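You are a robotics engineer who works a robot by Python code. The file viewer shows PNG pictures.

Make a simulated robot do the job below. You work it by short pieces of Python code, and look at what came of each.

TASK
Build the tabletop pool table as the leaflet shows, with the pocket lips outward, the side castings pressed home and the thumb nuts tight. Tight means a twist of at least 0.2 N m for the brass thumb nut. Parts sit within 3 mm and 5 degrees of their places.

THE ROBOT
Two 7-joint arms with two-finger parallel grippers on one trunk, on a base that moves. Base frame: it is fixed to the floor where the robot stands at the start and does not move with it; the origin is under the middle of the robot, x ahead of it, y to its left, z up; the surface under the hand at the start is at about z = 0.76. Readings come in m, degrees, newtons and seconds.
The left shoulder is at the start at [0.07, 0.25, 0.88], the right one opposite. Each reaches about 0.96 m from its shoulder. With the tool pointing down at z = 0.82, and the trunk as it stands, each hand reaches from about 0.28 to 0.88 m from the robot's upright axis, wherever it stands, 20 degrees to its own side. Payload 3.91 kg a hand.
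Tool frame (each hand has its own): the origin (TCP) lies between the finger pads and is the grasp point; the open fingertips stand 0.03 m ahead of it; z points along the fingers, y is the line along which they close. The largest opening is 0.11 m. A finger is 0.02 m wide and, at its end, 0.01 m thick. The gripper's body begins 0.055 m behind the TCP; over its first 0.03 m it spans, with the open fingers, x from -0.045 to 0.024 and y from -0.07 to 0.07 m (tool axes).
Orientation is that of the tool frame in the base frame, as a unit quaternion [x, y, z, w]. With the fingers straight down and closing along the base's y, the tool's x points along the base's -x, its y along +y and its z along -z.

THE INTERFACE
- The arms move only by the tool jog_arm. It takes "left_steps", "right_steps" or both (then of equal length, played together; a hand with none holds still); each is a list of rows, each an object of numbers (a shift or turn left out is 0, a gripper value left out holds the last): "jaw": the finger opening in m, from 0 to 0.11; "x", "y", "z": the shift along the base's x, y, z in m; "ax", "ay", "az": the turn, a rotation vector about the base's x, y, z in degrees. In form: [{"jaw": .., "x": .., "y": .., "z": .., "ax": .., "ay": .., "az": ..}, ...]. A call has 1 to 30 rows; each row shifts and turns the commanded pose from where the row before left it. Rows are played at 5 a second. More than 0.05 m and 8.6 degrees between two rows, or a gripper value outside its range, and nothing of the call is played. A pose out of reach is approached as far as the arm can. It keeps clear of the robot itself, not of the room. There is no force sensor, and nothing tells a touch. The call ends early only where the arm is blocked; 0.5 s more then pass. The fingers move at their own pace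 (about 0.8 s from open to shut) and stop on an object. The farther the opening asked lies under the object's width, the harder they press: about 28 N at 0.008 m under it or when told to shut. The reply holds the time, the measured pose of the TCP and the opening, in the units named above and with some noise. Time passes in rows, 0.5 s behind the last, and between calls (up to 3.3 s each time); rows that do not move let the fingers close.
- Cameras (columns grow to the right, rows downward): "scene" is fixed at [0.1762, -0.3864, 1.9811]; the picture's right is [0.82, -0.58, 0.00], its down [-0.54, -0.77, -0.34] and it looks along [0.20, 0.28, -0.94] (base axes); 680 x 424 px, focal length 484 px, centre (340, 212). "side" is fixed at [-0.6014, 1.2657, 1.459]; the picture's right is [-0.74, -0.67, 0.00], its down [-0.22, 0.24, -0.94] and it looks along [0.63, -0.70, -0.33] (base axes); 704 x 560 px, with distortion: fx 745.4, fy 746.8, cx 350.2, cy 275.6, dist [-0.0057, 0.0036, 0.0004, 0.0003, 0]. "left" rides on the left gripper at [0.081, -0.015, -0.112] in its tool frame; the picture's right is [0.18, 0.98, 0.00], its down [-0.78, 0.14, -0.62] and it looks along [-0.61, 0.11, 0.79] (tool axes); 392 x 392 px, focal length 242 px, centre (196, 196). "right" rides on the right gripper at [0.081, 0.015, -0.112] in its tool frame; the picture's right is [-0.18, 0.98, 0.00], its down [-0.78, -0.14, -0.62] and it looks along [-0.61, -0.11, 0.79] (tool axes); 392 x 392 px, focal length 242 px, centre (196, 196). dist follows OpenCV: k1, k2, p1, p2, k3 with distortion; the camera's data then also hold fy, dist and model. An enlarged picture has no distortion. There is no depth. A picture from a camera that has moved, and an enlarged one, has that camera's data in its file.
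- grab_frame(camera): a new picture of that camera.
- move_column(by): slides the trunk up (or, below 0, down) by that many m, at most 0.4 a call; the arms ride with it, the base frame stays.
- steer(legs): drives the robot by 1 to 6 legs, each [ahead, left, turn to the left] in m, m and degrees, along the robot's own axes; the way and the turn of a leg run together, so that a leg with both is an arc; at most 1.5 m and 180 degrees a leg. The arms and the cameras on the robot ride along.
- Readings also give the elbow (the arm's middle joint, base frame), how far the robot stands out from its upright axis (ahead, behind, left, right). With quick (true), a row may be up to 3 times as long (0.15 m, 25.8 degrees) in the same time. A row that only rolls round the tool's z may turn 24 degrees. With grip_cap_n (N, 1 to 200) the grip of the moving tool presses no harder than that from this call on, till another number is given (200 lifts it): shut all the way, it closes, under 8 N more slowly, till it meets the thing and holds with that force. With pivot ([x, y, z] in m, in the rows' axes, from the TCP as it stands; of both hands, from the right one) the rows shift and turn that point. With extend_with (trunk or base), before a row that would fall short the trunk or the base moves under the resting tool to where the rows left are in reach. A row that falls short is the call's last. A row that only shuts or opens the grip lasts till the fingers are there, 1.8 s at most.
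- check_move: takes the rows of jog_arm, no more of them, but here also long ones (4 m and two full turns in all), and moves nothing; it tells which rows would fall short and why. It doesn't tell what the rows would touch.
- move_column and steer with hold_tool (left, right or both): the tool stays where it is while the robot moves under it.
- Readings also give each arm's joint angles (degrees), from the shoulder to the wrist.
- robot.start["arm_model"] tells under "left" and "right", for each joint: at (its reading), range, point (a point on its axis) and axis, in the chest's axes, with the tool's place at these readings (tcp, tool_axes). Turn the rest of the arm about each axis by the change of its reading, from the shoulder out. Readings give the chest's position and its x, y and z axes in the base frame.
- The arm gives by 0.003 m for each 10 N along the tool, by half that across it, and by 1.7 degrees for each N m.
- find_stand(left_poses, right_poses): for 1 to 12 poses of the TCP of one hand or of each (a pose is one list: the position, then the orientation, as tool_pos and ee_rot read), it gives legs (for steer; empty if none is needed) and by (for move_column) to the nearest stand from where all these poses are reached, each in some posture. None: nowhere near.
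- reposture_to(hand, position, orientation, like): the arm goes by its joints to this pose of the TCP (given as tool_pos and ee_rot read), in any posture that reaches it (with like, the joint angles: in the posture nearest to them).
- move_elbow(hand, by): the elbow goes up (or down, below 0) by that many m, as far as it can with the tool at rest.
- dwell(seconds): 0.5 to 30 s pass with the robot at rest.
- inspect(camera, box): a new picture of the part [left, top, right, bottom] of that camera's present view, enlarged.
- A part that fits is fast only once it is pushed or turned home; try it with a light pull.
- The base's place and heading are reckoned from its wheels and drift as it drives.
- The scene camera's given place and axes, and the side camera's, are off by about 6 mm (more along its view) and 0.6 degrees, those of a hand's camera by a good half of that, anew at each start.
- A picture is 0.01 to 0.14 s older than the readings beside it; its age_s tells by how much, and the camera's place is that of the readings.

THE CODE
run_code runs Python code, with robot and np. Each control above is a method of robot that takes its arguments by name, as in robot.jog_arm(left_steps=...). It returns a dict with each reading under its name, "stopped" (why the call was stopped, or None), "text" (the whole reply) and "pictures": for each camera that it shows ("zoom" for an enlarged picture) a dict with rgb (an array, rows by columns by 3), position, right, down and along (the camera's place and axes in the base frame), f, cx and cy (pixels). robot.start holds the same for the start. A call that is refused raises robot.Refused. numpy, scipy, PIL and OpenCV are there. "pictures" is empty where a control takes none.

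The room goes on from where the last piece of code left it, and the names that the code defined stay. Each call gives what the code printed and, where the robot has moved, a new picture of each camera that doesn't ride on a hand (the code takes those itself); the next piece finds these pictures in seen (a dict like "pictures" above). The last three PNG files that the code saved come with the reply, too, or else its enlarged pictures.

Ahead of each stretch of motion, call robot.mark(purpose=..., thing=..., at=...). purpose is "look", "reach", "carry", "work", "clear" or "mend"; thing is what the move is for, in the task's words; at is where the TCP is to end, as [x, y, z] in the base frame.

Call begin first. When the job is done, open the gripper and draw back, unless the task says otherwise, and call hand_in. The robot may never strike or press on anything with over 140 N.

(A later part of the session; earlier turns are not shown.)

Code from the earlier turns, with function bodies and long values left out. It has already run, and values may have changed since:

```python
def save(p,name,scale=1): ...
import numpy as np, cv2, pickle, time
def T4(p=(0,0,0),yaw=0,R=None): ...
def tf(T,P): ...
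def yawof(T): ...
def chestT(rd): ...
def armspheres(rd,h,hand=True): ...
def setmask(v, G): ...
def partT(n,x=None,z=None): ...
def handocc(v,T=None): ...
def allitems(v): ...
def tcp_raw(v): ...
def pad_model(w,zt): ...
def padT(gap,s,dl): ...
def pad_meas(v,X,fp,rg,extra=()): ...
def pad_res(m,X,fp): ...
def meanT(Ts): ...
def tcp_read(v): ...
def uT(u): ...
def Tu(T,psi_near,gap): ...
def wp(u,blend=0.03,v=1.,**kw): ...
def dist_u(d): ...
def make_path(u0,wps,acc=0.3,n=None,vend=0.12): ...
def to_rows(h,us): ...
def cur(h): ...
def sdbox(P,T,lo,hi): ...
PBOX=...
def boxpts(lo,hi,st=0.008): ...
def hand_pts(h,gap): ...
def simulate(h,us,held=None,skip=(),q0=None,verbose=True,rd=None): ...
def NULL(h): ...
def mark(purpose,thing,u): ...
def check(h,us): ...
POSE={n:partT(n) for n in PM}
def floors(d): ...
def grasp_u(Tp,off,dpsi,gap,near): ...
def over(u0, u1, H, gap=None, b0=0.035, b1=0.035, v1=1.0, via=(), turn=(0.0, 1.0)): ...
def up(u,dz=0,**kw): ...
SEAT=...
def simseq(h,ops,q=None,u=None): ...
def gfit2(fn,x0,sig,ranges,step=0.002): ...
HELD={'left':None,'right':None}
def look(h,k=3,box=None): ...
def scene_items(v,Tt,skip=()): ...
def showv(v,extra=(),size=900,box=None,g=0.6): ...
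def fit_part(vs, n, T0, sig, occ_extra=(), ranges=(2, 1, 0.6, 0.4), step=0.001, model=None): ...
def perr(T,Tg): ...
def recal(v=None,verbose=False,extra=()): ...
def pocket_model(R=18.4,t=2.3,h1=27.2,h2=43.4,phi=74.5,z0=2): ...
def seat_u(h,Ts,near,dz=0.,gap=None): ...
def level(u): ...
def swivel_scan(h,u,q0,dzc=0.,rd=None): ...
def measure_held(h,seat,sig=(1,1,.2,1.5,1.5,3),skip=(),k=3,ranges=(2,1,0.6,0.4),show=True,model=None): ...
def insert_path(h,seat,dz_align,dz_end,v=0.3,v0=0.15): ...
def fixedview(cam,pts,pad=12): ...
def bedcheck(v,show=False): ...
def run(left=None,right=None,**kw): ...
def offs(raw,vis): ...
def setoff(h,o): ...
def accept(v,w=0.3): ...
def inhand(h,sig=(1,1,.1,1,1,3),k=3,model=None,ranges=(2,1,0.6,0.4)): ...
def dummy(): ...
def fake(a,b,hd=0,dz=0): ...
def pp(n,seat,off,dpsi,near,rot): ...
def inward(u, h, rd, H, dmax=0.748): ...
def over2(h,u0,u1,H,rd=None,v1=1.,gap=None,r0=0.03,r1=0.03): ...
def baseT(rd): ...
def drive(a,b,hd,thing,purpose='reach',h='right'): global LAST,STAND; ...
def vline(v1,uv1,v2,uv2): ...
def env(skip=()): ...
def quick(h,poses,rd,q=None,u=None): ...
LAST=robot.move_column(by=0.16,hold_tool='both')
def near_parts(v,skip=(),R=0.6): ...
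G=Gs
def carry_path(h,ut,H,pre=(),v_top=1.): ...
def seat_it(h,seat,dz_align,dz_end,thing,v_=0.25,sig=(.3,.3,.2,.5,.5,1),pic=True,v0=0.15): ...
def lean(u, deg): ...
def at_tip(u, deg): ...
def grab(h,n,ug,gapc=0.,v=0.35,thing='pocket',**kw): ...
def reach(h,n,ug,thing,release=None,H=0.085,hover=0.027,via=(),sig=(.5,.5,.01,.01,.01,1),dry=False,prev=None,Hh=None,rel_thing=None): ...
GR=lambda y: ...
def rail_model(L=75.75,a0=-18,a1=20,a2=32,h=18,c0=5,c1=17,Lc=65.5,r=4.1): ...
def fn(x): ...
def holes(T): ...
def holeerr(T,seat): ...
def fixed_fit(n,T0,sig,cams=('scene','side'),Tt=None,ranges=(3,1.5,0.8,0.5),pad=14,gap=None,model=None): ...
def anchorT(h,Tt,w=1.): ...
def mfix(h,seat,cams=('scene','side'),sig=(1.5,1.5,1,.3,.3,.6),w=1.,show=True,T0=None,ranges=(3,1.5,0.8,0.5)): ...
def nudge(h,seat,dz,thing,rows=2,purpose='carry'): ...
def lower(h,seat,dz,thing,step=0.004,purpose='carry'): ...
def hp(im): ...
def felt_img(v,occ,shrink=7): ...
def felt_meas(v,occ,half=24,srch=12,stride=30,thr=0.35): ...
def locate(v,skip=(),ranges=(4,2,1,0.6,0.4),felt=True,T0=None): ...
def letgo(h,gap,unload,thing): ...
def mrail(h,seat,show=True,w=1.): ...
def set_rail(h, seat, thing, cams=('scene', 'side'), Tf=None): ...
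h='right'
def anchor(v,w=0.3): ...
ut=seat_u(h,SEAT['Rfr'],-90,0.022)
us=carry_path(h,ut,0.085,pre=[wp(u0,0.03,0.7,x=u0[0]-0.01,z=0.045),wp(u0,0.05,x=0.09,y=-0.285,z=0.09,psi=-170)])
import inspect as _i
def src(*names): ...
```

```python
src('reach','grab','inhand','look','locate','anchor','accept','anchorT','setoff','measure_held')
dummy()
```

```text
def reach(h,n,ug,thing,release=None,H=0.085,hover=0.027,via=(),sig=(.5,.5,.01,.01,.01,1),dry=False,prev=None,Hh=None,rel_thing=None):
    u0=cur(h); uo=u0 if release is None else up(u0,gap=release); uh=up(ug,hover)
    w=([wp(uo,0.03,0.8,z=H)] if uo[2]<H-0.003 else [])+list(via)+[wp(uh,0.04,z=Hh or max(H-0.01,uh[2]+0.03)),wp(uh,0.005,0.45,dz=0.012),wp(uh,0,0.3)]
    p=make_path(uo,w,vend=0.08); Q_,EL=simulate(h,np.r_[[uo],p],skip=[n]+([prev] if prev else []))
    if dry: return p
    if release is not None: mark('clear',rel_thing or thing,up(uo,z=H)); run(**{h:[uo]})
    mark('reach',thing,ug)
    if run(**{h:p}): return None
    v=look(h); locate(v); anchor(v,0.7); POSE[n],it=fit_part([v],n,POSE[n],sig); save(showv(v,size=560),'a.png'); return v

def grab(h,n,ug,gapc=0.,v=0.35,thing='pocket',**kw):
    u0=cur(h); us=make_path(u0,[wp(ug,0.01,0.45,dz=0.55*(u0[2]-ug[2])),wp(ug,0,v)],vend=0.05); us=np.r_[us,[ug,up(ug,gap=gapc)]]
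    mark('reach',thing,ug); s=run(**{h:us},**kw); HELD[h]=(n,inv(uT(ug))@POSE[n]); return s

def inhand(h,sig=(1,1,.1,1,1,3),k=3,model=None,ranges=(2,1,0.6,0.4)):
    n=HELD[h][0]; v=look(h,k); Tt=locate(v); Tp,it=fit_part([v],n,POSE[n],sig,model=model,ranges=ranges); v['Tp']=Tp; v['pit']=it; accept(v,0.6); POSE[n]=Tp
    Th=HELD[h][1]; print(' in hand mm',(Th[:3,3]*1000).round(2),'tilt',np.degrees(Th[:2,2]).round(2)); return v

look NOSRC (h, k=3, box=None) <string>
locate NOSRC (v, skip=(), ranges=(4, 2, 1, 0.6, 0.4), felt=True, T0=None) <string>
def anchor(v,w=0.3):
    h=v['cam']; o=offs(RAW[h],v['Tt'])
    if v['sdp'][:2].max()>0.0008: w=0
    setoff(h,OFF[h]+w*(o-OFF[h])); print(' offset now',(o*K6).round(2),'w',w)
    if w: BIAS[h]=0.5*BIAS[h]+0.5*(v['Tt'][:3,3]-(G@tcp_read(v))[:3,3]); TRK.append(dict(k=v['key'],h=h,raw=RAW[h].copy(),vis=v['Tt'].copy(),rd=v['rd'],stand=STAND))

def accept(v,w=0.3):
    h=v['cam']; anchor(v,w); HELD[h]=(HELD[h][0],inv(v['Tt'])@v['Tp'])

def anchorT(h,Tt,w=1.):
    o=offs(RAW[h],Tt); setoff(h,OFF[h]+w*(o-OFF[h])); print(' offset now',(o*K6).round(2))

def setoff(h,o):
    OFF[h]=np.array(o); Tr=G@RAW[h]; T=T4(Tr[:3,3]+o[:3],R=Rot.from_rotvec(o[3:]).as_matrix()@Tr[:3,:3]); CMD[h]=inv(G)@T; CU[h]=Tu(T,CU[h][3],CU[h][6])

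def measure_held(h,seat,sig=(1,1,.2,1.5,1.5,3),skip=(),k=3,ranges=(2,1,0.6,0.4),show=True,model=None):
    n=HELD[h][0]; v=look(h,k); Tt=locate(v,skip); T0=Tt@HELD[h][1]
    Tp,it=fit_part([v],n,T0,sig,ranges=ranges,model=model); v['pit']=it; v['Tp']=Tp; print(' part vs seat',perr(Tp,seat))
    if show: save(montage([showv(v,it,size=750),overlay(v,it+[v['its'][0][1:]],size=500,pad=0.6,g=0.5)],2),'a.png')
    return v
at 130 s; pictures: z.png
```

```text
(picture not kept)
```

```python
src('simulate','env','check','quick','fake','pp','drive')
dummy()
```

```text
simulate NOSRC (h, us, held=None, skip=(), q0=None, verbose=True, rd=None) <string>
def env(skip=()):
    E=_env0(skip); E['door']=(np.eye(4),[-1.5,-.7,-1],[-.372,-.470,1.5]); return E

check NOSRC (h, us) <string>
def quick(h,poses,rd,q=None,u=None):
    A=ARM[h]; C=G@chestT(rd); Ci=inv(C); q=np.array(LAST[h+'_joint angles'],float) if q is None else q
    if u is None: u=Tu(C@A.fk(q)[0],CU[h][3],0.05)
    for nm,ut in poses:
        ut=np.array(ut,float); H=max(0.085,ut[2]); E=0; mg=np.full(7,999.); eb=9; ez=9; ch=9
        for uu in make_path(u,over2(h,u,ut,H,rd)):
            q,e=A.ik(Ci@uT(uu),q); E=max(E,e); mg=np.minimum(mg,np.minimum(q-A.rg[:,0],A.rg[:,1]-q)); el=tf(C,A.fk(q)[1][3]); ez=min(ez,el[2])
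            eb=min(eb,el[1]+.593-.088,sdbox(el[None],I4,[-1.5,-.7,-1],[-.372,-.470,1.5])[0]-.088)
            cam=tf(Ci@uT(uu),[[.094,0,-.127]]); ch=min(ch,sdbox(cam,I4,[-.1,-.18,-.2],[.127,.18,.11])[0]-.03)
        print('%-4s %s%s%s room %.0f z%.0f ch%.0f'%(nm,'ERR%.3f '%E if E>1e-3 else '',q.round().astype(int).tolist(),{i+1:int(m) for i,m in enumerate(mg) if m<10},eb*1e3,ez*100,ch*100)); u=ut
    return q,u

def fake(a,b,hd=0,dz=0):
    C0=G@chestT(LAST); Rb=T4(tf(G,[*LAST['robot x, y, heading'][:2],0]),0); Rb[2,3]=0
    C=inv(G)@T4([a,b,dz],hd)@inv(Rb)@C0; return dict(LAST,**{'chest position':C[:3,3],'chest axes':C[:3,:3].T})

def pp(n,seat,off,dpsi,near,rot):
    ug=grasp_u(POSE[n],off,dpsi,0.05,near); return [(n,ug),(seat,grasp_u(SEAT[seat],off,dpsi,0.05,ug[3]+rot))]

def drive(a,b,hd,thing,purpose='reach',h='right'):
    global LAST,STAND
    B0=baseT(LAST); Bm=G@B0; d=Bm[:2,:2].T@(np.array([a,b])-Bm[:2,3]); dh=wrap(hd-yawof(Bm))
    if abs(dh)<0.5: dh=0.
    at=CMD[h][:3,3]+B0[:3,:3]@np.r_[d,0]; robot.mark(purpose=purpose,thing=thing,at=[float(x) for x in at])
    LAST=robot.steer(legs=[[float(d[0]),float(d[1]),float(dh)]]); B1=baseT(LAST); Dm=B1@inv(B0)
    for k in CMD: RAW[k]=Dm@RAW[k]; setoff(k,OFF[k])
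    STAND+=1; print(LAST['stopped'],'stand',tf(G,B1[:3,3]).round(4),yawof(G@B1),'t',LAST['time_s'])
at 130 s; pictures: z.png
```

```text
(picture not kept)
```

```python
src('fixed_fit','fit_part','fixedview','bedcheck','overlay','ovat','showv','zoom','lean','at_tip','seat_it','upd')
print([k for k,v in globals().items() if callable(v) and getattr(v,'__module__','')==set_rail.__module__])
dummy()
```

```text
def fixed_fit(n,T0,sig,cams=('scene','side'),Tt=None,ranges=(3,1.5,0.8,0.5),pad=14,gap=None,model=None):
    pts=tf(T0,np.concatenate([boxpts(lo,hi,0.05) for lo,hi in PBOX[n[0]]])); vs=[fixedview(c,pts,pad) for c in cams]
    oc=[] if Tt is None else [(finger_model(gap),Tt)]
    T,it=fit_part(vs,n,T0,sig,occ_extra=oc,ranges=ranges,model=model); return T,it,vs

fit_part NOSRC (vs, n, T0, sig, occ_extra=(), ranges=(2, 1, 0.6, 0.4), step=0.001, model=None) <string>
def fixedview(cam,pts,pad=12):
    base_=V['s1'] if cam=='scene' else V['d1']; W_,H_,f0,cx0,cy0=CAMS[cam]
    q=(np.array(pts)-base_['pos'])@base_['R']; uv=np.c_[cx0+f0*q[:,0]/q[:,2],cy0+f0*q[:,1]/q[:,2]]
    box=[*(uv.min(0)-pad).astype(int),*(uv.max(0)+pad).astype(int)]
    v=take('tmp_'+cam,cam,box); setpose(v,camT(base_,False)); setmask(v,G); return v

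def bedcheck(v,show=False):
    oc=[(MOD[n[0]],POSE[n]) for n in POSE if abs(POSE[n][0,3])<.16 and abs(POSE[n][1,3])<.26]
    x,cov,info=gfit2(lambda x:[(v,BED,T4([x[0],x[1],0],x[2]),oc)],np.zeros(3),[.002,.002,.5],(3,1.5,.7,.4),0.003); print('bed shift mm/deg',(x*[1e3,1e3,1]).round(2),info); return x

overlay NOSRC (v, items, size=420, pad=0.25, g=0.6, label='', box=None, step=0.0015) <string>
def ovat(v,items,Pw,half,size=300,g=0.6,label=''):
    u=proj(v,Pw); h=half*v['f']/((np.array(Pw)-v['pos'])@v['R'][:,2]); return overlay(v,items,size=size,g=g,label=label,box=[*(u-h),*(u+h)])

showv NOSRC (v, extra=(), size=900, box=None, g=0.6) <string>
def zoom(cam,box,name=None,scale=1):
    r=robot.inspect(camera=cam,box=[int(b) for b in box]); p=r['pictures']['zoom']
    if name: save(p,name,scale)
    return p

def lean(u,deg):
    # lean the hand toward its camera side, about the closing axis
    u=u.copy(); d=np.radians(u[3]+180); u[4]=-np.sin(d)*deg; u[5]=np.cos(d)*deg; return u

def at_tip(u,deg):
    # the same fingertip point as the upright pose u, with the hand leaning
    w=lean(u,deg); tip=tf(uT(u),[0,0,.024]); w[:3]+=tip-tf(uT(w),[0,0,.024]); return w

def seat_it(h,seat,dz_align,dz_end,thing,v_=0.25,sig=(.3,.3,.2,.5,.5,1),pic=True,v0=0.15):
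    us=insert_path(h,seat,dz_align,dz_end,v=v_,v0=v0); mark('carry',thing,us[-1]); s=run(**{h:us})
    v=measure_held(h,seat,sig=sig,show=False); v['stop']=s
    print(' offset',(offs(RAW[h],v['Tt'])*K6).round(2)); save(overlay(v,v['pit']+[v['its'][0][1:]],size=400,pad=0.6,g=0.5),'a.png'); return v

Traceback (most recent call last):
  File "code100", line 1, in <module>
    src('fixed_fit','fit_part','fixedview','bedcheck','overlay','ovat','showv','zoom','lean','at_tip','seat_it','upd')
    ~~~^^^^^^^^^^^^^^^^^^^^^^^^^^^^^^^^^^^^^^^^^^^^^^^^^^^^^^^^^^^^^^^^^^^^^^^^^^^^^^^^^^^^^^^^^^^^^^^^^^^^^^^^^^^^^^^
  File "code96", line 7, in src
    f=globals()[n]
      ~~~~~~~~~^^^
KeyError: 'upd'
at 130 s; pictures: none, as the robot has not moved
```

```python
import os,re
D='/workdir/runs/start0/'
txt={f:open(D+f).read() for f in sorted(os.listdir(D)) if f.endswith('.py')}
def libsrc(*names):
    for n in names:
        last=None
        for f,t in txt.items():
            for m in re.finditer(r'^def '+n+r'\(.*?(?=^\S|\Z)',t,re.S|re.M): last=(f,m.group(0))
        print(last[1] if last else n+' ??')
libsrc('cur','up','wp','make_path','mark','grasp_u','simulate','check','uT','Tu')
dummy()
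```

```text
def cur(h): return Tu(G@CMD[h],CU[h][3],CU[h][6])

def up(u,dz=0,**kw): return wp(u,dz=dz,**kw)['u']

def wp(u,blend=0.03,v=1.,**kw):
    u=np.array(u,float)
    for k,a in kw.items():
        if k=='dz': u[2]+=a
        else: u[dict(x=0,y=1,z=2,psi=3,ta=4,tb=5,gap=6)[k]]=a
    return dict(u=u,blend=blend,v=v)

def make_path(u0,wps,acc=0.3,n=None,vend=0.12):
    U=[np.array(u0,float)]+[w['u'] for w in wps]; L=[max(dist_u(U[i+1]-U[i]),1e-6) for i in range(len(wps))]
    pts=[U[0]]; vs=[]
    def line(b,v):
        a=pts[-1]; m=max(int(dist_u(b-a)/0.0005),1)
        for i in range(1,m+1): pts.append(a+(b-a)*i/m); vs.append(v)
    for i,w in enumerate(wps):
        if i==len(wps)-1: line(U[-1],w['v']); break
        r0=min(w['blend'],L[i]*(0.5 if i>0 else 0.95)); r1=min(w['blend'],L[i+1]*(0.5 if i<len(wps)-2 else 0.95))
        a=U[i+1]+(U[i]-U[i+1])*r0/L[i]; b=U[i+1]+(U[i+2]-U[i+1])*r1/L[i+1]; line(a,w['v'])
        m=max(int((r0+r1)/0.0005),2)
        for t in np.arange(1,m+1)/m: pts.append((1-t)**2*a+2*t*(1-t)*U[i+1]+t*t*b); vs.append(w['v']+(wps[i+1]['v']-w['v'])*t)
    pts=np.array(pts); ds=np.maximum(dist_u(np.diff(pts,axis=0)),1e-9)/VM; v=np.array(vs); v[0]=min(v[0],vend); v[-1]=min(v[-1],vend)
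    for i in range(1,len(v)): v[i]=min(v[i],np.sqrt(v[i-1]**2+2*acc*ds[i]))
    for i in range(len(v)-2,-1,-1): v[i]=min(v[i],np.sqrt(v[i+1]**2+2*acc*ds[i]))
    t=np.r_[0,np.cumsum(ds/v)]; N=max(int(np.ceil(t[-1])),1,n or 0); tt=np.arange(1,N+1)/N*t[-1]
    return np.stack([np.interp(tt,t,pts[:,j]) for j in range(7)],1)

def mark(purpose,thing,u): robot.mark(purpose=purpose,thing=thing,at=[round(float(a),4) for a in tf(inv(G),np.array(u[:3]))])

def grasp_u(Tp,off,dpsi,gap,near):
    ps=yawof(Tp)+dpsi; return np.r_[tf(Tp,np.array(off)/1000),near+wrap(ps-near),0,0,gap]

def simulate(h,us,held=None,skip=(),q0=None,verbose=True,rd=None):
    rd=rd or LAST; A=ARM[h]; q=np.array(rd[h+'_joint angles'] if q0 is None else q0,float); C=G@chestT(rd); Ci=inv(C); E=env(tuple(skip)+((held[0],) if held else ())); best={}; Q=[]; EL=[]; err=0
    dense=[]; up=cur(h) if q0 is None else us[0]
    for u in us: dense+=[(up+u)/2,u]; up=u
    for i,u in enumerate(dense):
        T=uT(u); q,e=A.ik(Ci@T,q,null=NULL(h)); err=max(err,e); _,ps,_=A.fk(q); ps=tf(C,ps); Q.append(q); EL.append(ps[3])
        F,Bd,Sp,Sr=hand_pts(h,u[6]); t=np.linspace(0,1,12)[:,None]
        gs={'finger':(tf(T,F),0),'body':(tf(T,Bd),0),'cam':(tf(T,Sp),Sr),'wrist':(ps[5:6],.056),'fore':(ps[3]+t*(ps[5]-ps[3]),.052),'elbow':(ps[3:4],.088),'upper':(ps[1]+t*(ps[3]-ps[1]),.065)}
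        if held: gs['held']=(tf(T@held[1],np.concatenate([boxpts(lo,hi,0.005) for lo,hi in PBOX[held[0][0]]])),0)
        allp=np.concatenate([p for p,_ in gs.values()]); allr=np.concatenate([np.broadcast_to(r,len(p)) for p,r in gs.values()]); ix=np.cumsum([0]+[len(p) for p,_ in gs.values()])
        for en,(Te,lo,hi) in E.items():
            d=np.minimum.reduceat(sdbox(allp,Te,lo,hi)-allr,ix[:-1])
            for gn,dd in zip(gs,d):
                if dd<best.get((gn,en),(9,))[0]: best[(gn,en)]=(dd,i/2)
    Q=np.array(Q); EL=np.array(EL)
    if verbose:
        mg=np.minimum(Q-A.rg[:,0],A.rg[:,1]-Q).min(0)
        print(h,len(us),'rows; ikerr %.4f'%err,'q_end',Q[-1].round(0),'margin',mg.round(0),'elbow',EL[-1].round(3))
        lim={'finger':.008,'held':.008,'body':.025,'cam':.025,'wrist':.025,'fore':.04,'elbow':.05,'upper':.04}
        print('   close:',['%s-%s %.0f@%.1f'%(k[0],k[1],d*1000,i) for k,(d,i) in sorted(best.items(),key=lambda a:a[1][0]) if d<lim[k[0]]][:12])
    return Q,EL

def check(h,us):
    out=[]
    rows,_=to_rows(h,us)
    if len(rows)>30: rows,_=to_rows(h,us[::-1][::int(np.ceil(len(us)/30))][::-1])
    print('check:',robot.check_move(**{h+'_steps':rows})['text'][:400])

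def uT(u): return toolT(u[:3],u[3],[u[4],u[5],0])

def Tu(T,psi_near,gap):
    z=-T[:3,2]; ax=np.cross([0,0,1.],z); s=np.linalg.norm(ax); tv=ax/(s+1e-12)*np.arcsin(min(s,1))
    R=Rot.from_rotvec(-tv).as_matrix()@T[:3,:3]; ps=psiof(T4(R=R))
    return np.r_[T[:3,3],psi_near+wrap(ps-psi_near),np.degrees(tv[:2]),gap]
at 130 s; pictures: z.png
```

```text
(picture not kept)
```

```python
libsrc('run','look','locate','fit_part','env','perr','finger_model')
print(PBOX)
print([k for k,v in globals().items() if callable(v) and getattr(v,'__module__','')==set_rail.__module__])
dummy()
```

```text
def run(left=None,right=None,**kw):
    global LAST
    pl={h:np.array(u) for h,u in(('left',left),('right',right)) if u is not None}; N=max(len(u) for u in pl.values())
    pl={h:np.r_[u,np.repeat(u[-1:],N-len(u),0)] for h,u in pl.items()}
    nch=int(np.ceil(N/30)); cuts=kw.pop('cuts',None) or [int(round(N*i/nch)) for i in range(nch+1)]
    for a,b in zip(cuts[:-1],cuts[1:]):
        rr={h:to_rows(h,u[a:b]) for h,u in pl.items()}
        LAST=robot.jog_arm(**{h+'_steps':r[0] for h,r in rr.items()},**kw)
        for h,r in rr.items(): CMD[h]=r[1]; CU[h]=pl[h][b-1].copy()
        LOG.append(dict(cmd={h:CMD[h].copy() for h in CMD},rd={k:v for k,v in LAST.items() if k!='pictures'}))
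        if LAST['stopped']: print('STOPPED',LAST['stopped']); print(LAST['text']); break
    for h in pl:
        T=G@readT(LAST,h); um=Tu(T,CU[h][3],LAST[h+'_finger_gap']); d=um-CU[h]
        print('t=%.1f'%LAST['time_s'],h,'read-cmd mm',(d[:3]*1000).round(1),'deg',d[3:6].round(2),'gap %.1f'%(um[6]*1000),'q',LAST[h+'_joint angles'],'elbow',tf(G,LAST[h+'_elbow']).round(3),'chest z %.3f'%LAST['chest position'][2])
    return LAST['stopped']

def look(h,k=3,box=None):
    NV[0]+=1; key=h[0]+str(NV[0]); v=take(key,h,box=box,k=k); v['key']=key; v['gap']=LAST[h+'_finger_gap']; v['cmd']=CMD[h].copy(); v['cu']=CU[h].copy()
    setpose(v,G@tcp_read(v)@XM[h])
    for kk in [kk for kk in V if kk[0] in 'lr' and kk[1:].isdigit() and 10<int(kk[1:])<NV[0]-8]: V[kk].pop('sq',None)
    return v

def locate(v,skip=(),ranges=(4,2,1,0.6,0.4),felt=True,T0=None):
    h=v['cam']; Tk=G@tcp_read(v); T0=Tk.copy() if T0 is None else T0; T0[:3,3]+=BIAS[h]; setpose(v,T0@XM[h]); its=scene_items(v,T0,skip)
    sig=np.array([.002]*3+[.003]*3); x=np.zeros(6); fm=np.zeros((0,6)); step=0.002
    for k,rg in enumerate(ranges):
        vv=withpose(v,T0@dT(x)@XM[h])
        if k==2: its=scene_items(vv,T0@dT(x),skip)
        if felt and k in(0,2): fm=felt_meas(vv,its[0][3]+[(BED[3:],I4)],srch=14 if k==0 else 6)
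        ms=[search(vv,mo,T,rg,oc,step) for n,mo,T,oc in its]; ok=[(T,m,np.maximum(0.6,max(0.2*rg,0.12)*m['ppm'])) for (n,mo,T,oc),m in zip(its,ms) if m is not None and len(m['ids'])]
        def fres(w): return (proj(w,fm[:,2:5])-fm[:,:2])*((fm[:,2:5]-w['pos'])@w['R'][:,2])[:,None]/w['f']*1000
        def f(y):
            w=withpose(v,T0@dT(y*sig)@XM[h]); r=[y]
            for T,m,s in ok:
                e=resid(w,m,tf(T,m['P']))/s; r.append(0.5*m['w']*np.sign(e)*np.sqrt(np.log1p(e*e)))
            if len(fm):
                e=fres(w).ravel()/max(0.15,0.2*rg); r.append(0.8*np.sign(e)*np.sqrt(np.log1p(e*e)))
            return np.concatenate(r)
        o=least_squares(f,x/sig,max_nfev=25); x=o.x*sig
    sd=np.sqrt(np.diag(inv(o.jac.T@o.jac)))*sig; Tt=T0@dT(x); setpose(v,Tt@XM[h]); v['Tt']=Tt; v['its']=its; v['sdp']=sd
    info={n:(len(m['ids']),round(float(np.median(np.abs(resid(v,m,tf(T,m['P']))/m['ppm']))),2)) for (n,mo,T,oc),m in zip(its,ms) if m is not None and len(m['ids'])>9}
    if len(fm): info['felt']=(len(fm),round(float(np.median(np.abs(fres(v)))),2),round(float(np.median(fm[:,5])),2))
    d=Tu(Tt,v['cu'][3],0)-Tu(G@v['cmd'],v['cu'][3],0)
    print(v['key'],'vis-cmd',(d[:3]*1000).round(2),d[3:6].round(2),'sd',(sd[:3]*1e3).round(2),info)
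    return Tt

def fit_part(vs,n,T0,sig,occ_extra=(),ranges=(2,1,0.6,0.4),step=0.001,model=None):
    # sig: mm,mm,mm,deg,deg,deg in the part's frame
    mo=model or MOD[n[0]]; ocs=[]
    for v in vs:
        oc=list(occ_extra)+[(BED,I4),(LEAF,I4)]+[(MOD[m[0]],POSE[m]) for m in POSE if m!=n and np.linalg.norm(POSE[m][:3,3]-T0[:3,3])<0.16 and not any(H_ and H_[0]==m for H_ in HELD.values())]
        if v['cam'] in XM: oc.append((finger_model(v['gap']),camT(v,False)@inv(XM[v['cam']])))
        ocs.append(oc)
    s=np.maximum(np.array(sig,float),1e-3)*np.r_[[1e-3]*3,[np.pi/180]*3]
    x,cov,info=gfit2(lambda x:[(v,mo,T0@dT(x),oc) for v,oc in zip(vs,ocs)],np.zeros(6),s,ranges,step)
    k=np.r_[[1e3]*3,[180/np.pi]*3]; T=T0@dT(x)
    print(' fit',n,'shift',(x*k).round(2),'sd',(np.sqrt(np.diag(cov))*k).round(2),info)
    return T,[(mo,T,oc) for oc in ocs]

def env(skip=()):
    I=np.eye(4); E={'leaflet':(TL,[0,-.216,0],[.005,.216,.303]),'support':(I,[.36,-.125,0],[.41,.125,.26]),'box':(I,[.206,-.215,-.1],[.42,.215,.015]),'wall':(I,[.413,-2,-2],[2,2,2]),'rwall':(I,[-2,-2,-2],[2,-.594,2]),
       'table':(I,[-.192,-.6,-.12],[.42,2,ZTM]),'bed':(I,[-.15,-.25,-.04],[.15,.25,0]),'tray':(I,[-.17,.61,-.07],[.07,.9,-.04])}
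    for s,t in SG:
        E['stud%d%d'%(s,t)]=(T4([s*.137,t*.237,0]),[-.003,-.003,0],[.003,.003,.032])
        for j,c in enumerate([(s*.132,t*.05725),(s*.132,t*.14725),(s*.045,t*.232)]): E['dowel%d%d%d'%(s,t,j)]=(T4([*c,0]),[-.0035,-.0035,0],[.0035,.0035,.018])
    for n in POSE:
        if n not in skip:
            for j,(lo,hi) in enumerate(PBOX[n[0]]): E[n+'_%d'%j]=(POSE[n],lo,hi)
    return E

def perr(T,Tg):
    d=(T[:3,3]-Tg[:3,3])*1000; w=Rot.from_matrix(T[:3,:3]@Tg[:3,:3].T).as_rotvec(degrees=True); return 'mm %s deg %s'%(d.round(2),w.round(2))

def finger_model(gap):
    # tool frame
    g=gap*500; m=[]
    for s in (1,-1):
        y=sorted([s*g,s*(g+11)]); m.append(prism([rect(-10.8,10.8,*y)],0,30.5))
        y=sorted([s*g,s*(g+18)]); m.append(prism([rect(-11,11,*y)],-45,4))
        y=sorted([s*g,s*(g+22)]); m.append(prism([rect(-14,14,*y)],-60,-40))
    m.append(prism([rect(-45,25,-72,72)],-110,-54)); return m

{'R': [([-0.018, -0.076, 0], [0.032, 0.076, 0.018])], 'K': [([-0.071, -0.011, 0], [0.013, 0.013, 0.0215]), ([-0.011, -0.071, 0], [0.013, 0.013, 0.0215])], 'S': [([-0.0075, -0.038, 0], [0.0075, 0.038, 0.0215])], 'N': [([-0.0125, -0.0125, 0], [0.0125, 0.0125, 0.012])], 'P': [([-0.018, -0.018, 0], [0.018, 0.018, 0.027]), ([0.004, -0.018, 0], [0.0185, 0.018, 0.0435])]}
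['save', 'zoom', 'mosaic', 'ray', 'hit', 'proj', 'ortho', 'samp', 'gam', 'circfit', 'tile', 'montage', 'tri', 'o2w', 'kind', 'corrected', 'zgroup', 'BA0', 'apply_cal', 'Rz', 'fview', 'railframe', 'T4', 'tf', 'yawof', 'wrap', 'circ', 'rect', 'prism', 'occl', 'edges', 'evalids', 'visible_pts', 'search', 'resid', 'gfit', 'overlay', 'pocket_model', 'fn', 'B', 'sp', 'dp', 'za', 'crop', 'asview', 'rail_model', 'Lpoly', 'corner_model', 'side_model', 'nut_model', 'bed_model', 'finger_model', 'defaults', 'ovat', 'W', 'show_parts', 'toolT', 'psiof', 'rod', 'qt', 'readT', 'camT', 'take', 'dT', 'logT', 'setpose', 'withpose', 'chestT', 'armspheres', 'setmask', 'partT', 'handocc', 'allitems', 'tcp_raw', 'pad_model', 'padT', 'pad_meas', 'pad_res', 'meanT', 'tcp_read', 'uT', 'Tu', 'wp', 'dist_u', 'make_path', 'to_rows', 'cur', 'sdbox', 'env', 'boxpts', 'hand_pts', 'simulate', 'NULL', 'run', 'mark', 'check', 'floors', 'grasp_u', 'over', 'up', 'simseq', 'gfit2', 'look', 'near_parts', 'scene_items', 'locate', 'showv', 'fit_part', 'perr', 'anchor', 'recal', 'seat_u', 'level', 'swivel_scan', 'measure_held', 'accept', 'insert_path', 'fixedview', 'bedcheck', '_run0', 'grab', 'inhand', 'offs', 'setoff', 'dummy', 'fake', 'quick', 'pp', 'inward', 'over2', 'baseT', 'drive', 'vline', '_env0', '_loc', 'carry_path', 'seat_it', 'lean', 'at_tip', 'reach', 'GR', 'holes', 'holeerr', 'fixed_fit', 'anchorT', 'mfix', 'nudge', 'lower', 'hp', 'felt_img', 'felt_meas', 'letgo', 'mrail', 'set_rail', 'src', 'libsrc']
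at 130 s; pictures: z.png
```

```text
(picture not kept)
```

```python
h='right'; seat=SEAT['Rfr']
s=set_rail(h,seat,'long rail')
print('stop',s)
Tf=mfix(h,seat,w=0,T0=seat,ranges=(6,3,1.5,.8,.5),sig=(1.5,1.5,4,1,1,.6))
```

```text
t=130.4 right read-cmd mm [-0.7 -2.4 -1.5] deg [-0.25 -0.06  0.1 ] gap 49.6 q [107.8, 54.9, -108.1, 104.5, -81.0, 84.2, -42.6] elbow [-0.144 -0.389  0.283] chest z 1.038
 fit RE shift [ 0.07  0.31 -0.26 -0.02  0.04  0.24] sd [0.17 0.09 0.25 0.23 0.22 0.15] [(320, 319, 0.1), (88, 86, 0.08)]
 part vs seat mm [-0.07 -0.31 18.74] deg [ 0.02 -0.04  0.24]
 holes vs dowels [[0.12, -0.31, 18.73], [-0.25, -0.31, 18.75]]
 offset now [-5.07 -1.31  0.31 -0.22 -0.04 -0.38]
t=132.1 right read-cmd mm [-2.  -1.8  2.6] deg [-0.25  0.17 -0.01] gap 49.6 q [105.9, 55.2, -108.5, 104.8, -82.6, 82.3, -42.3] elbow [-0.142 -0.394  0.27 ] chest z 1.038
stop None
 fit RE shift [-0.73  0.02 -2.33  0.11  0.6   0.05] sd [0.26 0.18 0.64 0.56 0.32 0.22] [(315, 314, 0.07), (60, 44, 0.04)]
 part vs seat mm [ 0.73 -0.02 -2.33] deg [-0.11 -0.6   0.05]
 holes vs dowels [[0.77, -0.02, -2.24], [0.69, -0.02, -2.41]]
at 132 s; pictures: scene, side, a.png
```

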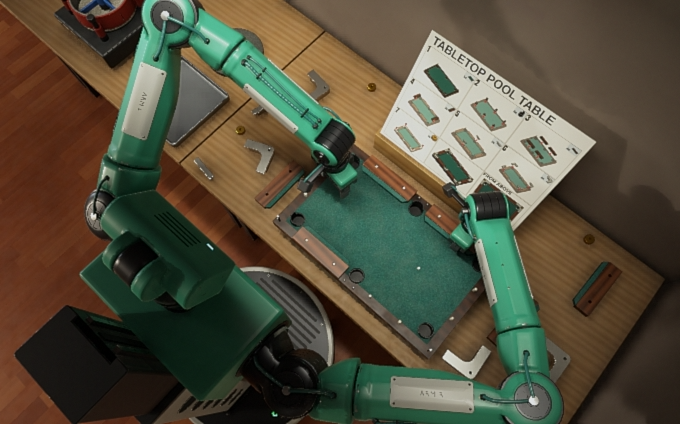

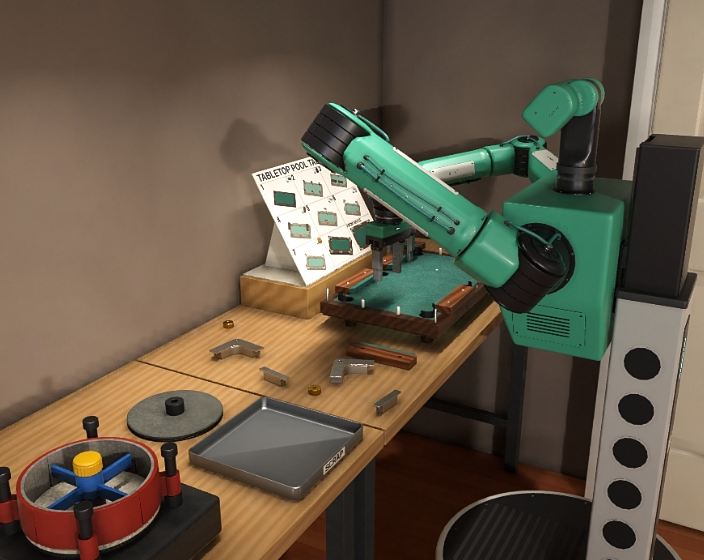

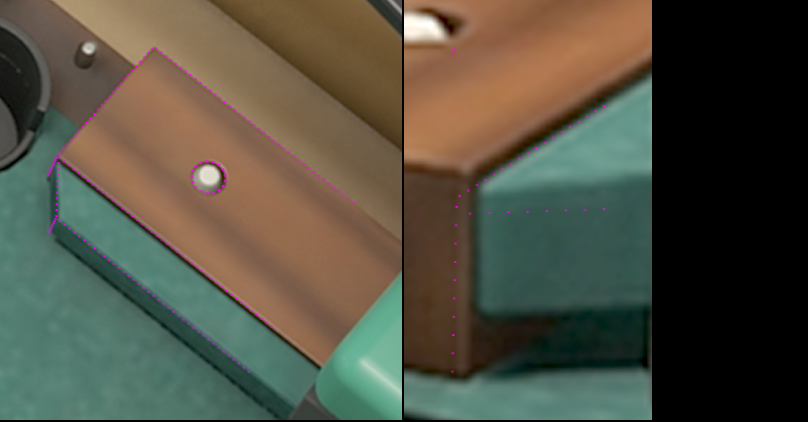

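```python
POSE['RE']=T4([.132,-.10225,-.0002],180); HELD[h]=None
ug=grasp_u(POSE['RF'],GR(22),90,0.066,-181); print(ug, cur(h))
u0=cur(h); uo=up(u0,0.003,gap=0.062); uh=up(ug,0.027)
w=over2(h,uo,uh,0.085,gap=0.066)
for x in w: print(x['u'].round(3),x['blend'],x['v'])
w=w[:-1]+[wp(uh,0.005,0.45,dz=0.012),wp(uh,0,0.3)]
p=make_path(uo,w,vend=0.08); Q_,EL=simulate(h,np.r_[[uo],p,[ug]],skip=['RF','RE'])
print(np.round(Q_[::6]))
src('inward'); print(GR(22))
dummy()
```

```text
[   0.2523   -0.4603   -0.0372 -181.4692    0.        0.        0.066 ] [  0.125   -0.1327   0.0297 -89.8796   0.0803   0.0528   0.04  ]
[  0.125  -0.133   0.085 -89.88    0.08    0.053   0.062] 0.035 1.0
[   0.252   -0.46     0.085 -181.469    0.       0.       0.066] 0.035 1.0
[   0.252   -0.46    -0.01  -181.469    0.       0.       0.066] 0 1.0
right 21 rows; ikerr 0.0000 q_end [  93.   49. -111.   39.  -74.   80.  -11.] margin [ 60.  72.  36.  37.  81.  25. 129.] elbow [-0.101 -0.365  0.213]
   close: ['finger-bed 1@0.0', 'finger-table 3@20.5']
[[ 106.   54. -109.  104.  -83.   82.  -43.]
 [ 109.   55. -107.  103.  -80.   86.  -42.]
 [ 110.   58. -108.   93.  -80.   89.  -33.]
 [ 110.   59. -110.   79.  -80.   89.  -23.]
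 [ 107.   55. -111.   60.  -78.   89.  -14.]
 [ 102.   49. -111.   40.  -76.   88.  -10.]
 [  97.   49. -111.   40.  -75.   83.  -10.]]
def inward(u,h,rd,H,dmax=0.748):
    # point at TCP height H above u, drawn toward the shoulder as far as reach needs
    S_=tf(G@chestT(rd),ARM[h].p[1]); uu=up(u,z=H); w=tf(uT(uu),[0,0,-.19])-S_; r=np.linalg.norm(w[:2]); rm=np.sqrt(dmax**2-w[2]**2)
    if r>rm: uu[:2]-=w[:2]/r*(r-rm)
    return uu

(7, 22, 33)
at 132 s; pictures: z.png
```

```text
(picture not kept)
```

```python
letgo(h,0.062,0.003,'long rail')
u0=cur(h); w=over2(h,u0,uh,0.085,gap=0.066); w=w[:-1]+[wp(uh,0.005,0.45,dz=0.012),wp(uh,0,0.3)]
p=make_path(u0,w,vend=0.08); mark('reach','long rail',ug); s=run(right=p)
v=look(h); locate(v); anchor(v,0.7); T_old=POSE['RF'].copy(); POSE['RF'],it=fit_part([v],'RF',POSE['RF'],(.5,.5,.01,.01,.01,1)); save(showv(v,it,size=600),'a.png')
```

```text
t=132.8 right read-cmd mm [-2.6 -1.8  0.1] deg [-0.41  0.1   0.08] gap 62.3 q [105.9, 55.3, -108.5, 105.0, -82.5, 82.3, -42.2] elbow [-0.145 -0.392  0.269] chest z 1.038
t=137.0 right read-cmd mm [-2.7 -1.5 -1.2] deg [0.09 0.13 0.09] gap 66.4 q [95.5, 50.2, -110.6, 40.7, -75.2, 82.0, -9.8] elbow [-0.112 -0.369  0.229] chest z 1.039
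r52 vis-cmd [ 0.66 -0.46 -1.12] [0.29 0.2  0.15] sd [0.1  0.12 0.12] {'RF': (289, 0.06)}
 offset now [-4.42 -1.66 -0.73  0.18  0.38 -0.17] w 0.7
 fit RF shift [-0.    0.01 -0.   -0.   -0.   -0.01] sd [0.02 0.04 0.01 0.01 0.01 0.02] [(554, 549, 0.06)]
at 137 s; pictures: scene, side, a.png
```

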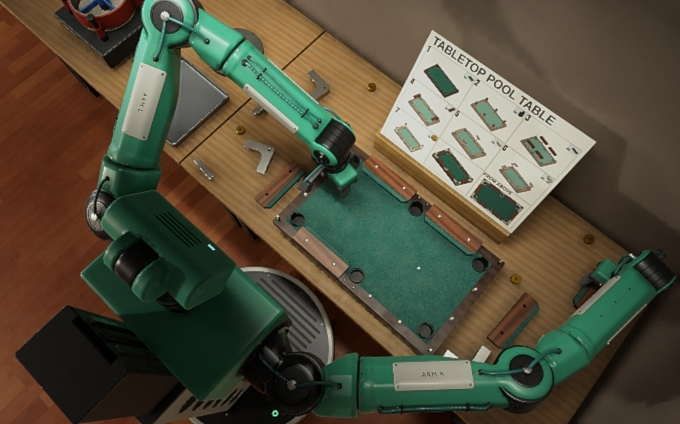

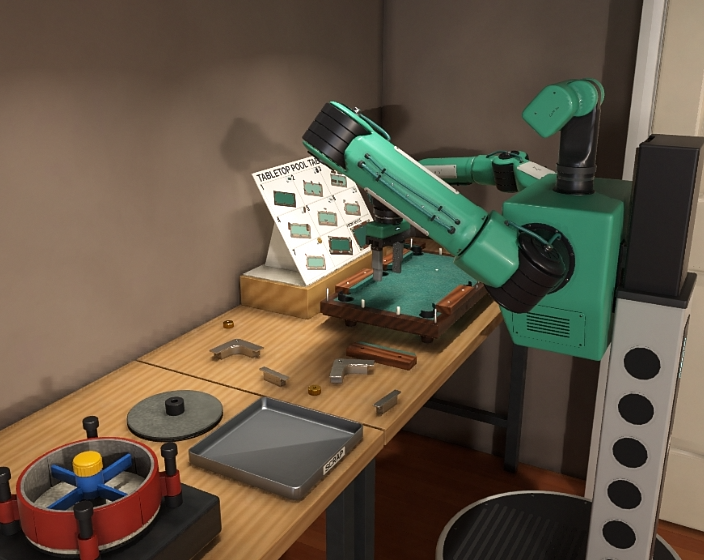

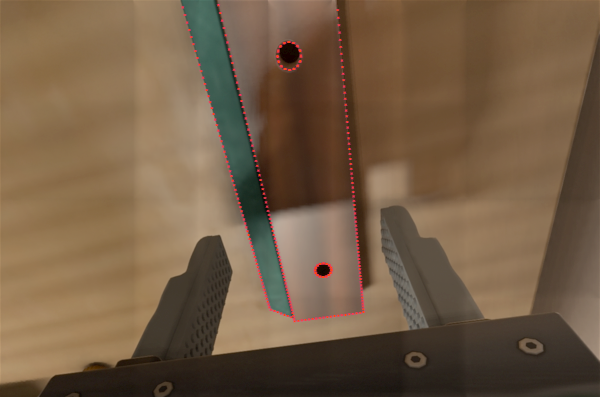

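```python
ug=grasp_u(POSE['RF'],GR(22),90,0.066,-181)
s=grab(h,'RF',ug,gapc=0.040,thing='long rail')
v=inhand(h,sig=(1,1,.1,.2,.2,1)); save(showv(v,v['pit'],size=500),'a.png')
print(seat_u(h,SEAT['Rnr'],-270,0), SEAT['Rnr'][:3,3])
```

```text
t=138.7 right read-cmd mm [-2.2 -0.   0.1] deg [-0.47 -0.13 -0.11] gap 49.2 q [93.1, 50.3, -110.4, 41.3, -75.2, 79.3, -8.9] elbow [-0.112 -0.368  0.217] chest z 1.039
r53 vis-cmd [-0.9   0.46  0.3 ] [-0.48 -0.09 -0.14] sd [2. 2. 2.] {}
 fit RF shift [ 0.28  0.89  0.16  0.25 -0.01 -0.69] sd [0.05 0.05 0.08 0.1  0.18 0.03] [(417, 410, 0.06)]
 offset now [-5.52 -1.07 -0.09 -0.03  0.11 -0.74] w 0
 in hand mm [22.    6.92 33.21] tilt [0.4 0.1]
[  -0.1251   -0.08      0.033  -269.7914   -0.4013    0.0941    0.04  ] [-0.132  -0.1022  0.    ]
at 139 s; pictures: scene, side, a.png
```

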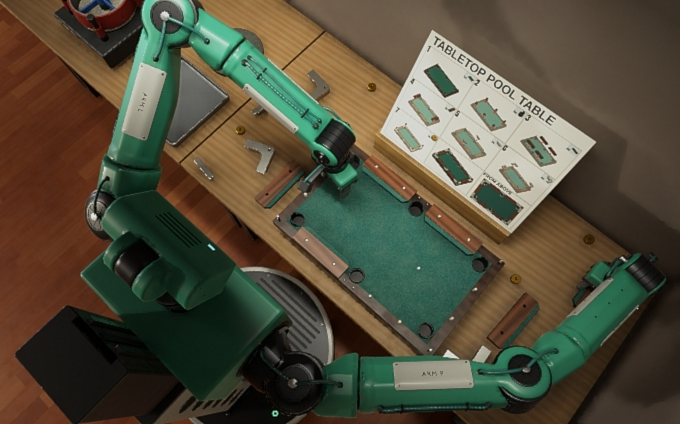

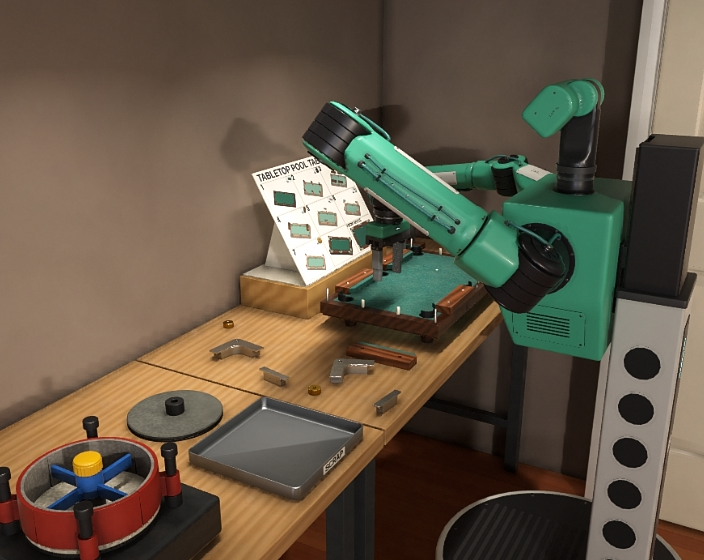

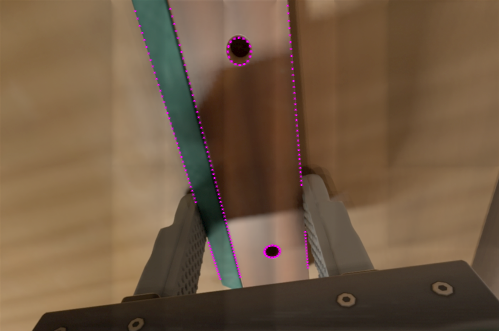

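```python
u0=cur(h); ur=np.array([0.135,-0.31,0.085,-230,0,0,0.04])
w=over2(h,u0,ur,0.085); 
for x in w: print(x['u'].round(3),x['blend'],x['v'])
p1=make_path(u0,w); Q_,EL=simulate(h,p1,held=HELD[h])
q1=Q_[-1]
# drive: hand rides along
for t in (0.5,1.):
    rd=fake(-0.447-0.053*t,0.176+0.144*t); uu=ur.copy(); uu[:2]+=np.array([-0.053,0.144])*t
    simulate(h,np.array([uu,uu]),held=HELD[h],q0=q1,rd=rd)
    ul=cur('left'); ul[:2]+=np.array([-0.053,0.144])*t
    simulate('left',np.array([ul,ul]),q0=LAST['left_joint angles'],rd=rd)
ut=seat_u(h,SEAT['Rnr'],-270,0.022)
p2=make_path(uu,[wp(ut,0.03,z=0.085),wp(ut,0,.3)]); Q_,EL=simulate(h,p2,held=HELD[h],q0=q1,rd=rd)
print(tf(G,baseT(LAST)[:3,3]),yawof(G@baseT(LAST)))
print('RD..'); 
q,u=quick(h,[('Rnr',seat_u(h,SEAT['Rnr'],-270,0))]+pp('RD','Rr',GR(-12),-90,-182,182)+pp('KC','Knr',(-35,1,46),0,-176,0)+pp('KD','Kfr',(-35,1,46),0,-90,0),rd,q=Q_[-1],u=ut)
for k in SEAT: print(k,(SEAT[k][:3,3]*1000).round(1),round(yawof(SEAT[k])),end='; ')
dummy()
```

```text
[   0.252   -0.46     0.085 -181.477   -0.001    0.001    0.04 ] 0.035 1.0
[   0.135   -0.31     0.085 -230.       0.       0.       0.04 ] 0 1.0
right 12 rows; ikerr 0.0000 q_end [ 115.   66. -113.   91.  -80.   89.   73.] margin [55. 72. 34. 37. 84. 25. 99.] elbow [-0.214 -0.436  0.275]
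   close: ['held-table 4@0.0', 'finger-table 8@0.0']
right 2 rows; ikerr 0.0000 q_end [ 115.   66. -113.   91.  -80.   89.   73.] margin [55. 81. 34. 53. 84. 26. 99.] elbow [-0.24  -0.364  0.275]
   close: []
left 2 rows; ikerr 0.0000 q_end [ 126.   16. -116.  112.  119.  -65.   72.] margin [ 44.  39.  31.  32.  45.  50. 100.] elbow [-0.081  0.587  0.43 ]
   close: []
right 2 rows; ikerr 0.0000 q_end [ 115.   66. -113.   91.  -80.   89.   73.] margin [55. 81. 34. 53. 84. 26. 99.] elbow [-0.267 -0.292  0.275]
   close: []
left 2 rows; ikerr 0.0000 q_end [ 126.   16. -116.  112.  119.  -65.   72.] margin [ 44.  39.  31.  32.  45.  50. 100.] elbow [-0.108  0.659  0.43 ]
   close: []
right 9 rows; ikerr 0.0000 q_end [ 121.   87. -115.  134.  -85.   94.  136.] margin [47. 60. 32. 10. 79. 18. 36.] elbow [-0.395 -0.331  0.22 ]
   close: ['held-dowel-1-11 4@8.5', 'held-dowel-1-10 4@8.5']
[-0.4469  0.1762 -0.8296] 0.30053544498893403
RD..
Rnr  [119, 87, -117, 134, -88, 91, 136]{} room 50 z22 ch37
RD   [105, 73, -119, 72, -81, 77, -1]{} room 50 z22 ch37
Rr   [113, 79, -115, 99, -86, 88, -162]{} room 61 z23 ch43
KC   [115, 94, -119, 95, -92, 86, -3]{} room 49 z19 ch41
Knr  [120, 97, -113, 115, -91, 98, 18]{} room 49 z18 ch49
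KD   [98, 66, -114, 44, -75, 80, -114]{} room 49 z19 ch49
Kfr  [108, 60, -114, 76, -80, 85, -76]{} room 117 z23 ch54
Pfl [105.  205.  -27.7] 45; Pfm [114.    0.  -27.7] 0; Pfr [ 105.  -205.   -27.7] -45; Pnl [-105.   205.   -27.7] 135; Pnm [-114.     0.   -27.7] 180; Pnr [-105.  -205.   -27.7] -135; Rfl [132.  102.2   0. ] 180; Rfr [ 132.  -102.2    0. ] 180; Rnl [-132.   102.2    0. ] 0; Rnr [-132.  -102.2    0. ] 0; Rl [  0. 232.   0.] -90; Rr [   0. -232.    0.] 90; Sf [142.   0.   0.] 0; Sn [-142.    0.    0.] 0; Kfl [137. 237.   0.] 0; Knl [-137.  237.    0.] 90; Knr [-137. -237.    0.] 180; Kfr [ 137. -237.    0.] -90; Nfl [137.  237.   21.5] 0; Nfr [ 137.  -237.    21.5] 0; Nnl [-137.   237.    21.5] 0; Nnr [-137.  -237.    21.5] 0;
at 139 s; pictures: z.png
```

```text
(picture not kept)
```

```python
mark('carry','long rail',seat_u(h,SEAT['Rnr'],-270,0)); s=run(right=p1)
if not s:
    drive(-0.50,0.32,0,'long rail',purpose='carry',h='right')
    for hh in ('right','left'):
        v=look(hh); locate(v,ranges=(6,3,1.5,.7,.4)); anchor(v,1.0); save(showv(v,size=500),hh+'.png')
    print(cur('right'),cur('left'))
```

```text
t=141.4 right read-cmd mm [-2.8 -0.9  2.2] deg [-0.54 -0.07  0.3 ] gap 49.2 q [116.6, 66.6, -114.9, 91.9, -80.0, 89.6, 73.3] elbow [-0.218 -0.434  0.281] chest z 1.038
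None stand [-0.4978  0.3215 -0.8296] -0.19946456386584296 t 143.2
r54 vis-cmd [3.84 8.23 2.93] [ 0.37 -0.26 -0.02] sd [0.11 0.09 0.09] {'bed': (321, 0.16), 'RE': (151, 0.06), 'PC': (38, 0.14), 'PF': (10, 0.24)}
 offset now [-0.78  6.71  2.53 -0.21  0.24  0.11] w 1.0
l55 vis-cmd [-2.38  6.67  0.74] [ 0.75 -0.31 -0.22] sd [0.07 0.05 0.05] {'bed': (230, 0.08), 'RA': (371, 0.15), 'KA': (254, 0.21), 'SA': (145, 0.11), 'NA': (84, 0.28), 'PB': (102, 0.12), 'felt': (87, 0.03, 0.99)}
 offset now [-2.25  4.37  0.92  0.21  0.09  0.65] w 1.0
[   0.0836   -0.1616    0.0879 -230.1316   -0.4385    0.1158    0.04  ] [-0.0433  0.328   0.0957 -9.7588  0.4254 -0.4799  0.066 ]
at 143 s; pictures: scene, side, right.png, left.png
```

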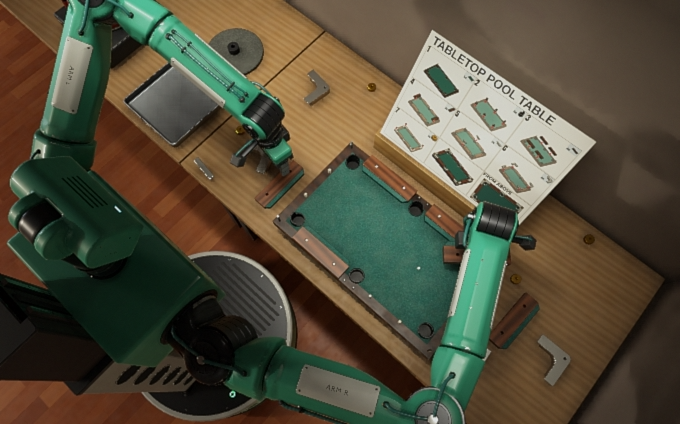

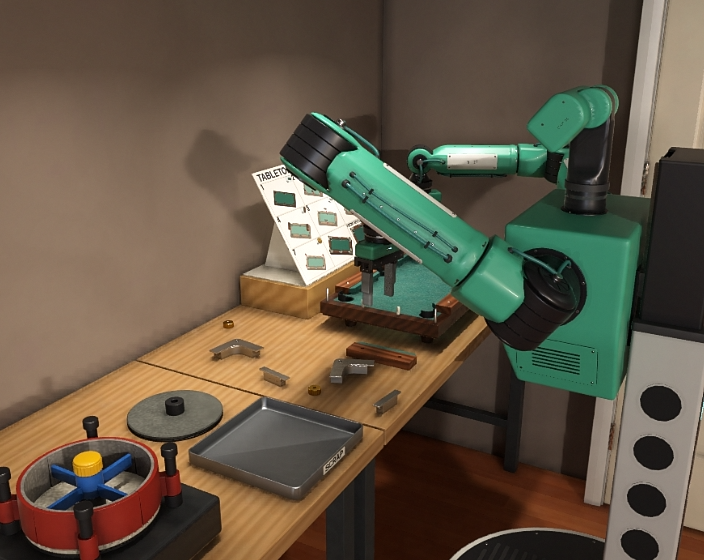

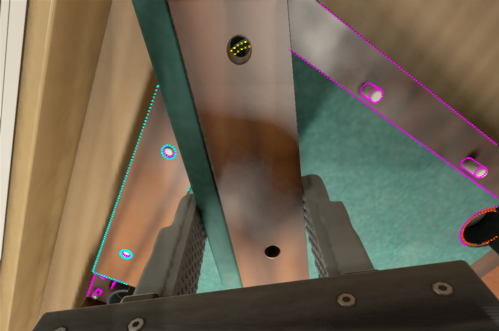

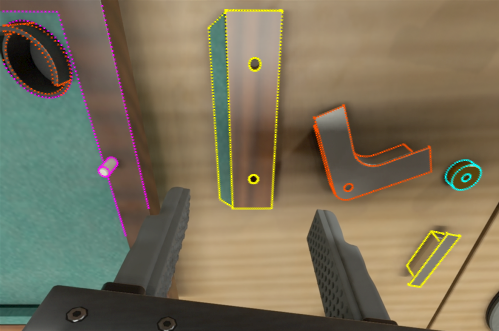

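```python
h='right'; seat=SEAT['Rnr']; ut=seat_u(h,seat,-270,0.022)
p=carry_path(h,ut,0.085); Q_,EL=simulate(h,p,held=HELD[h])
print(EL[-1])
if EL[:,1].min()>-0.36:
    mark('carry','long rail',seat_u(h,seat,-270,0)); s=run(right=p)
    if not s: v=mrail(h,seat)
```

```text
right 10 rows; ikerr 0.0000 q_end [ 123.   88. -116.  134.  -85.   94.  135.] margin [45. 59. 31. 10. 79. 18. 37.] elbow [-0.397 -0.328  0.217]
   close: ['held-dowel-1-11 4@9.5', 'held-dowel-1-10 4@9.5']
[-0.3974 -0.3282  0.217 ]
t=146.1 right read-cmd mm [-2.2 -2.5  0.6] deg [-0.17  0.26  0.07] gap 49.2 q [117.5, 89.0, -110.5, 134.0, -84.8, 94.9, 135.0] elbow [-0.406 -0.326  0.214] chest z 1.039
r56 vis-cmd [-0.97 -1.84 -0.64] [-0.06  0.34  0.1 ] sd [0.1  0.08 0.23] {'bed': (43, 0.09), 'felt': (90, 0.03, 0.91)}
 fit RF shift [-0.07 -0.04  0.26 -0.13 -0.15  0.04] sd [0.06 0.06 0.1  0.11 0.22 0.03] [(416, 404, 0.07)]
 part vs seat mm [-1.12 -1.68 21.5 ] deg [ 0.21 -0.05 -0.02]
 holes vs dowels [[-1.1, -1.68, 21.67], [-1.13, -1.68, 21.33]]
 offset now [-1.74  4.86  1.89  0.34  0.42  0.05] w 1.0
at 146 s; pictures: scene, side, a.png
```

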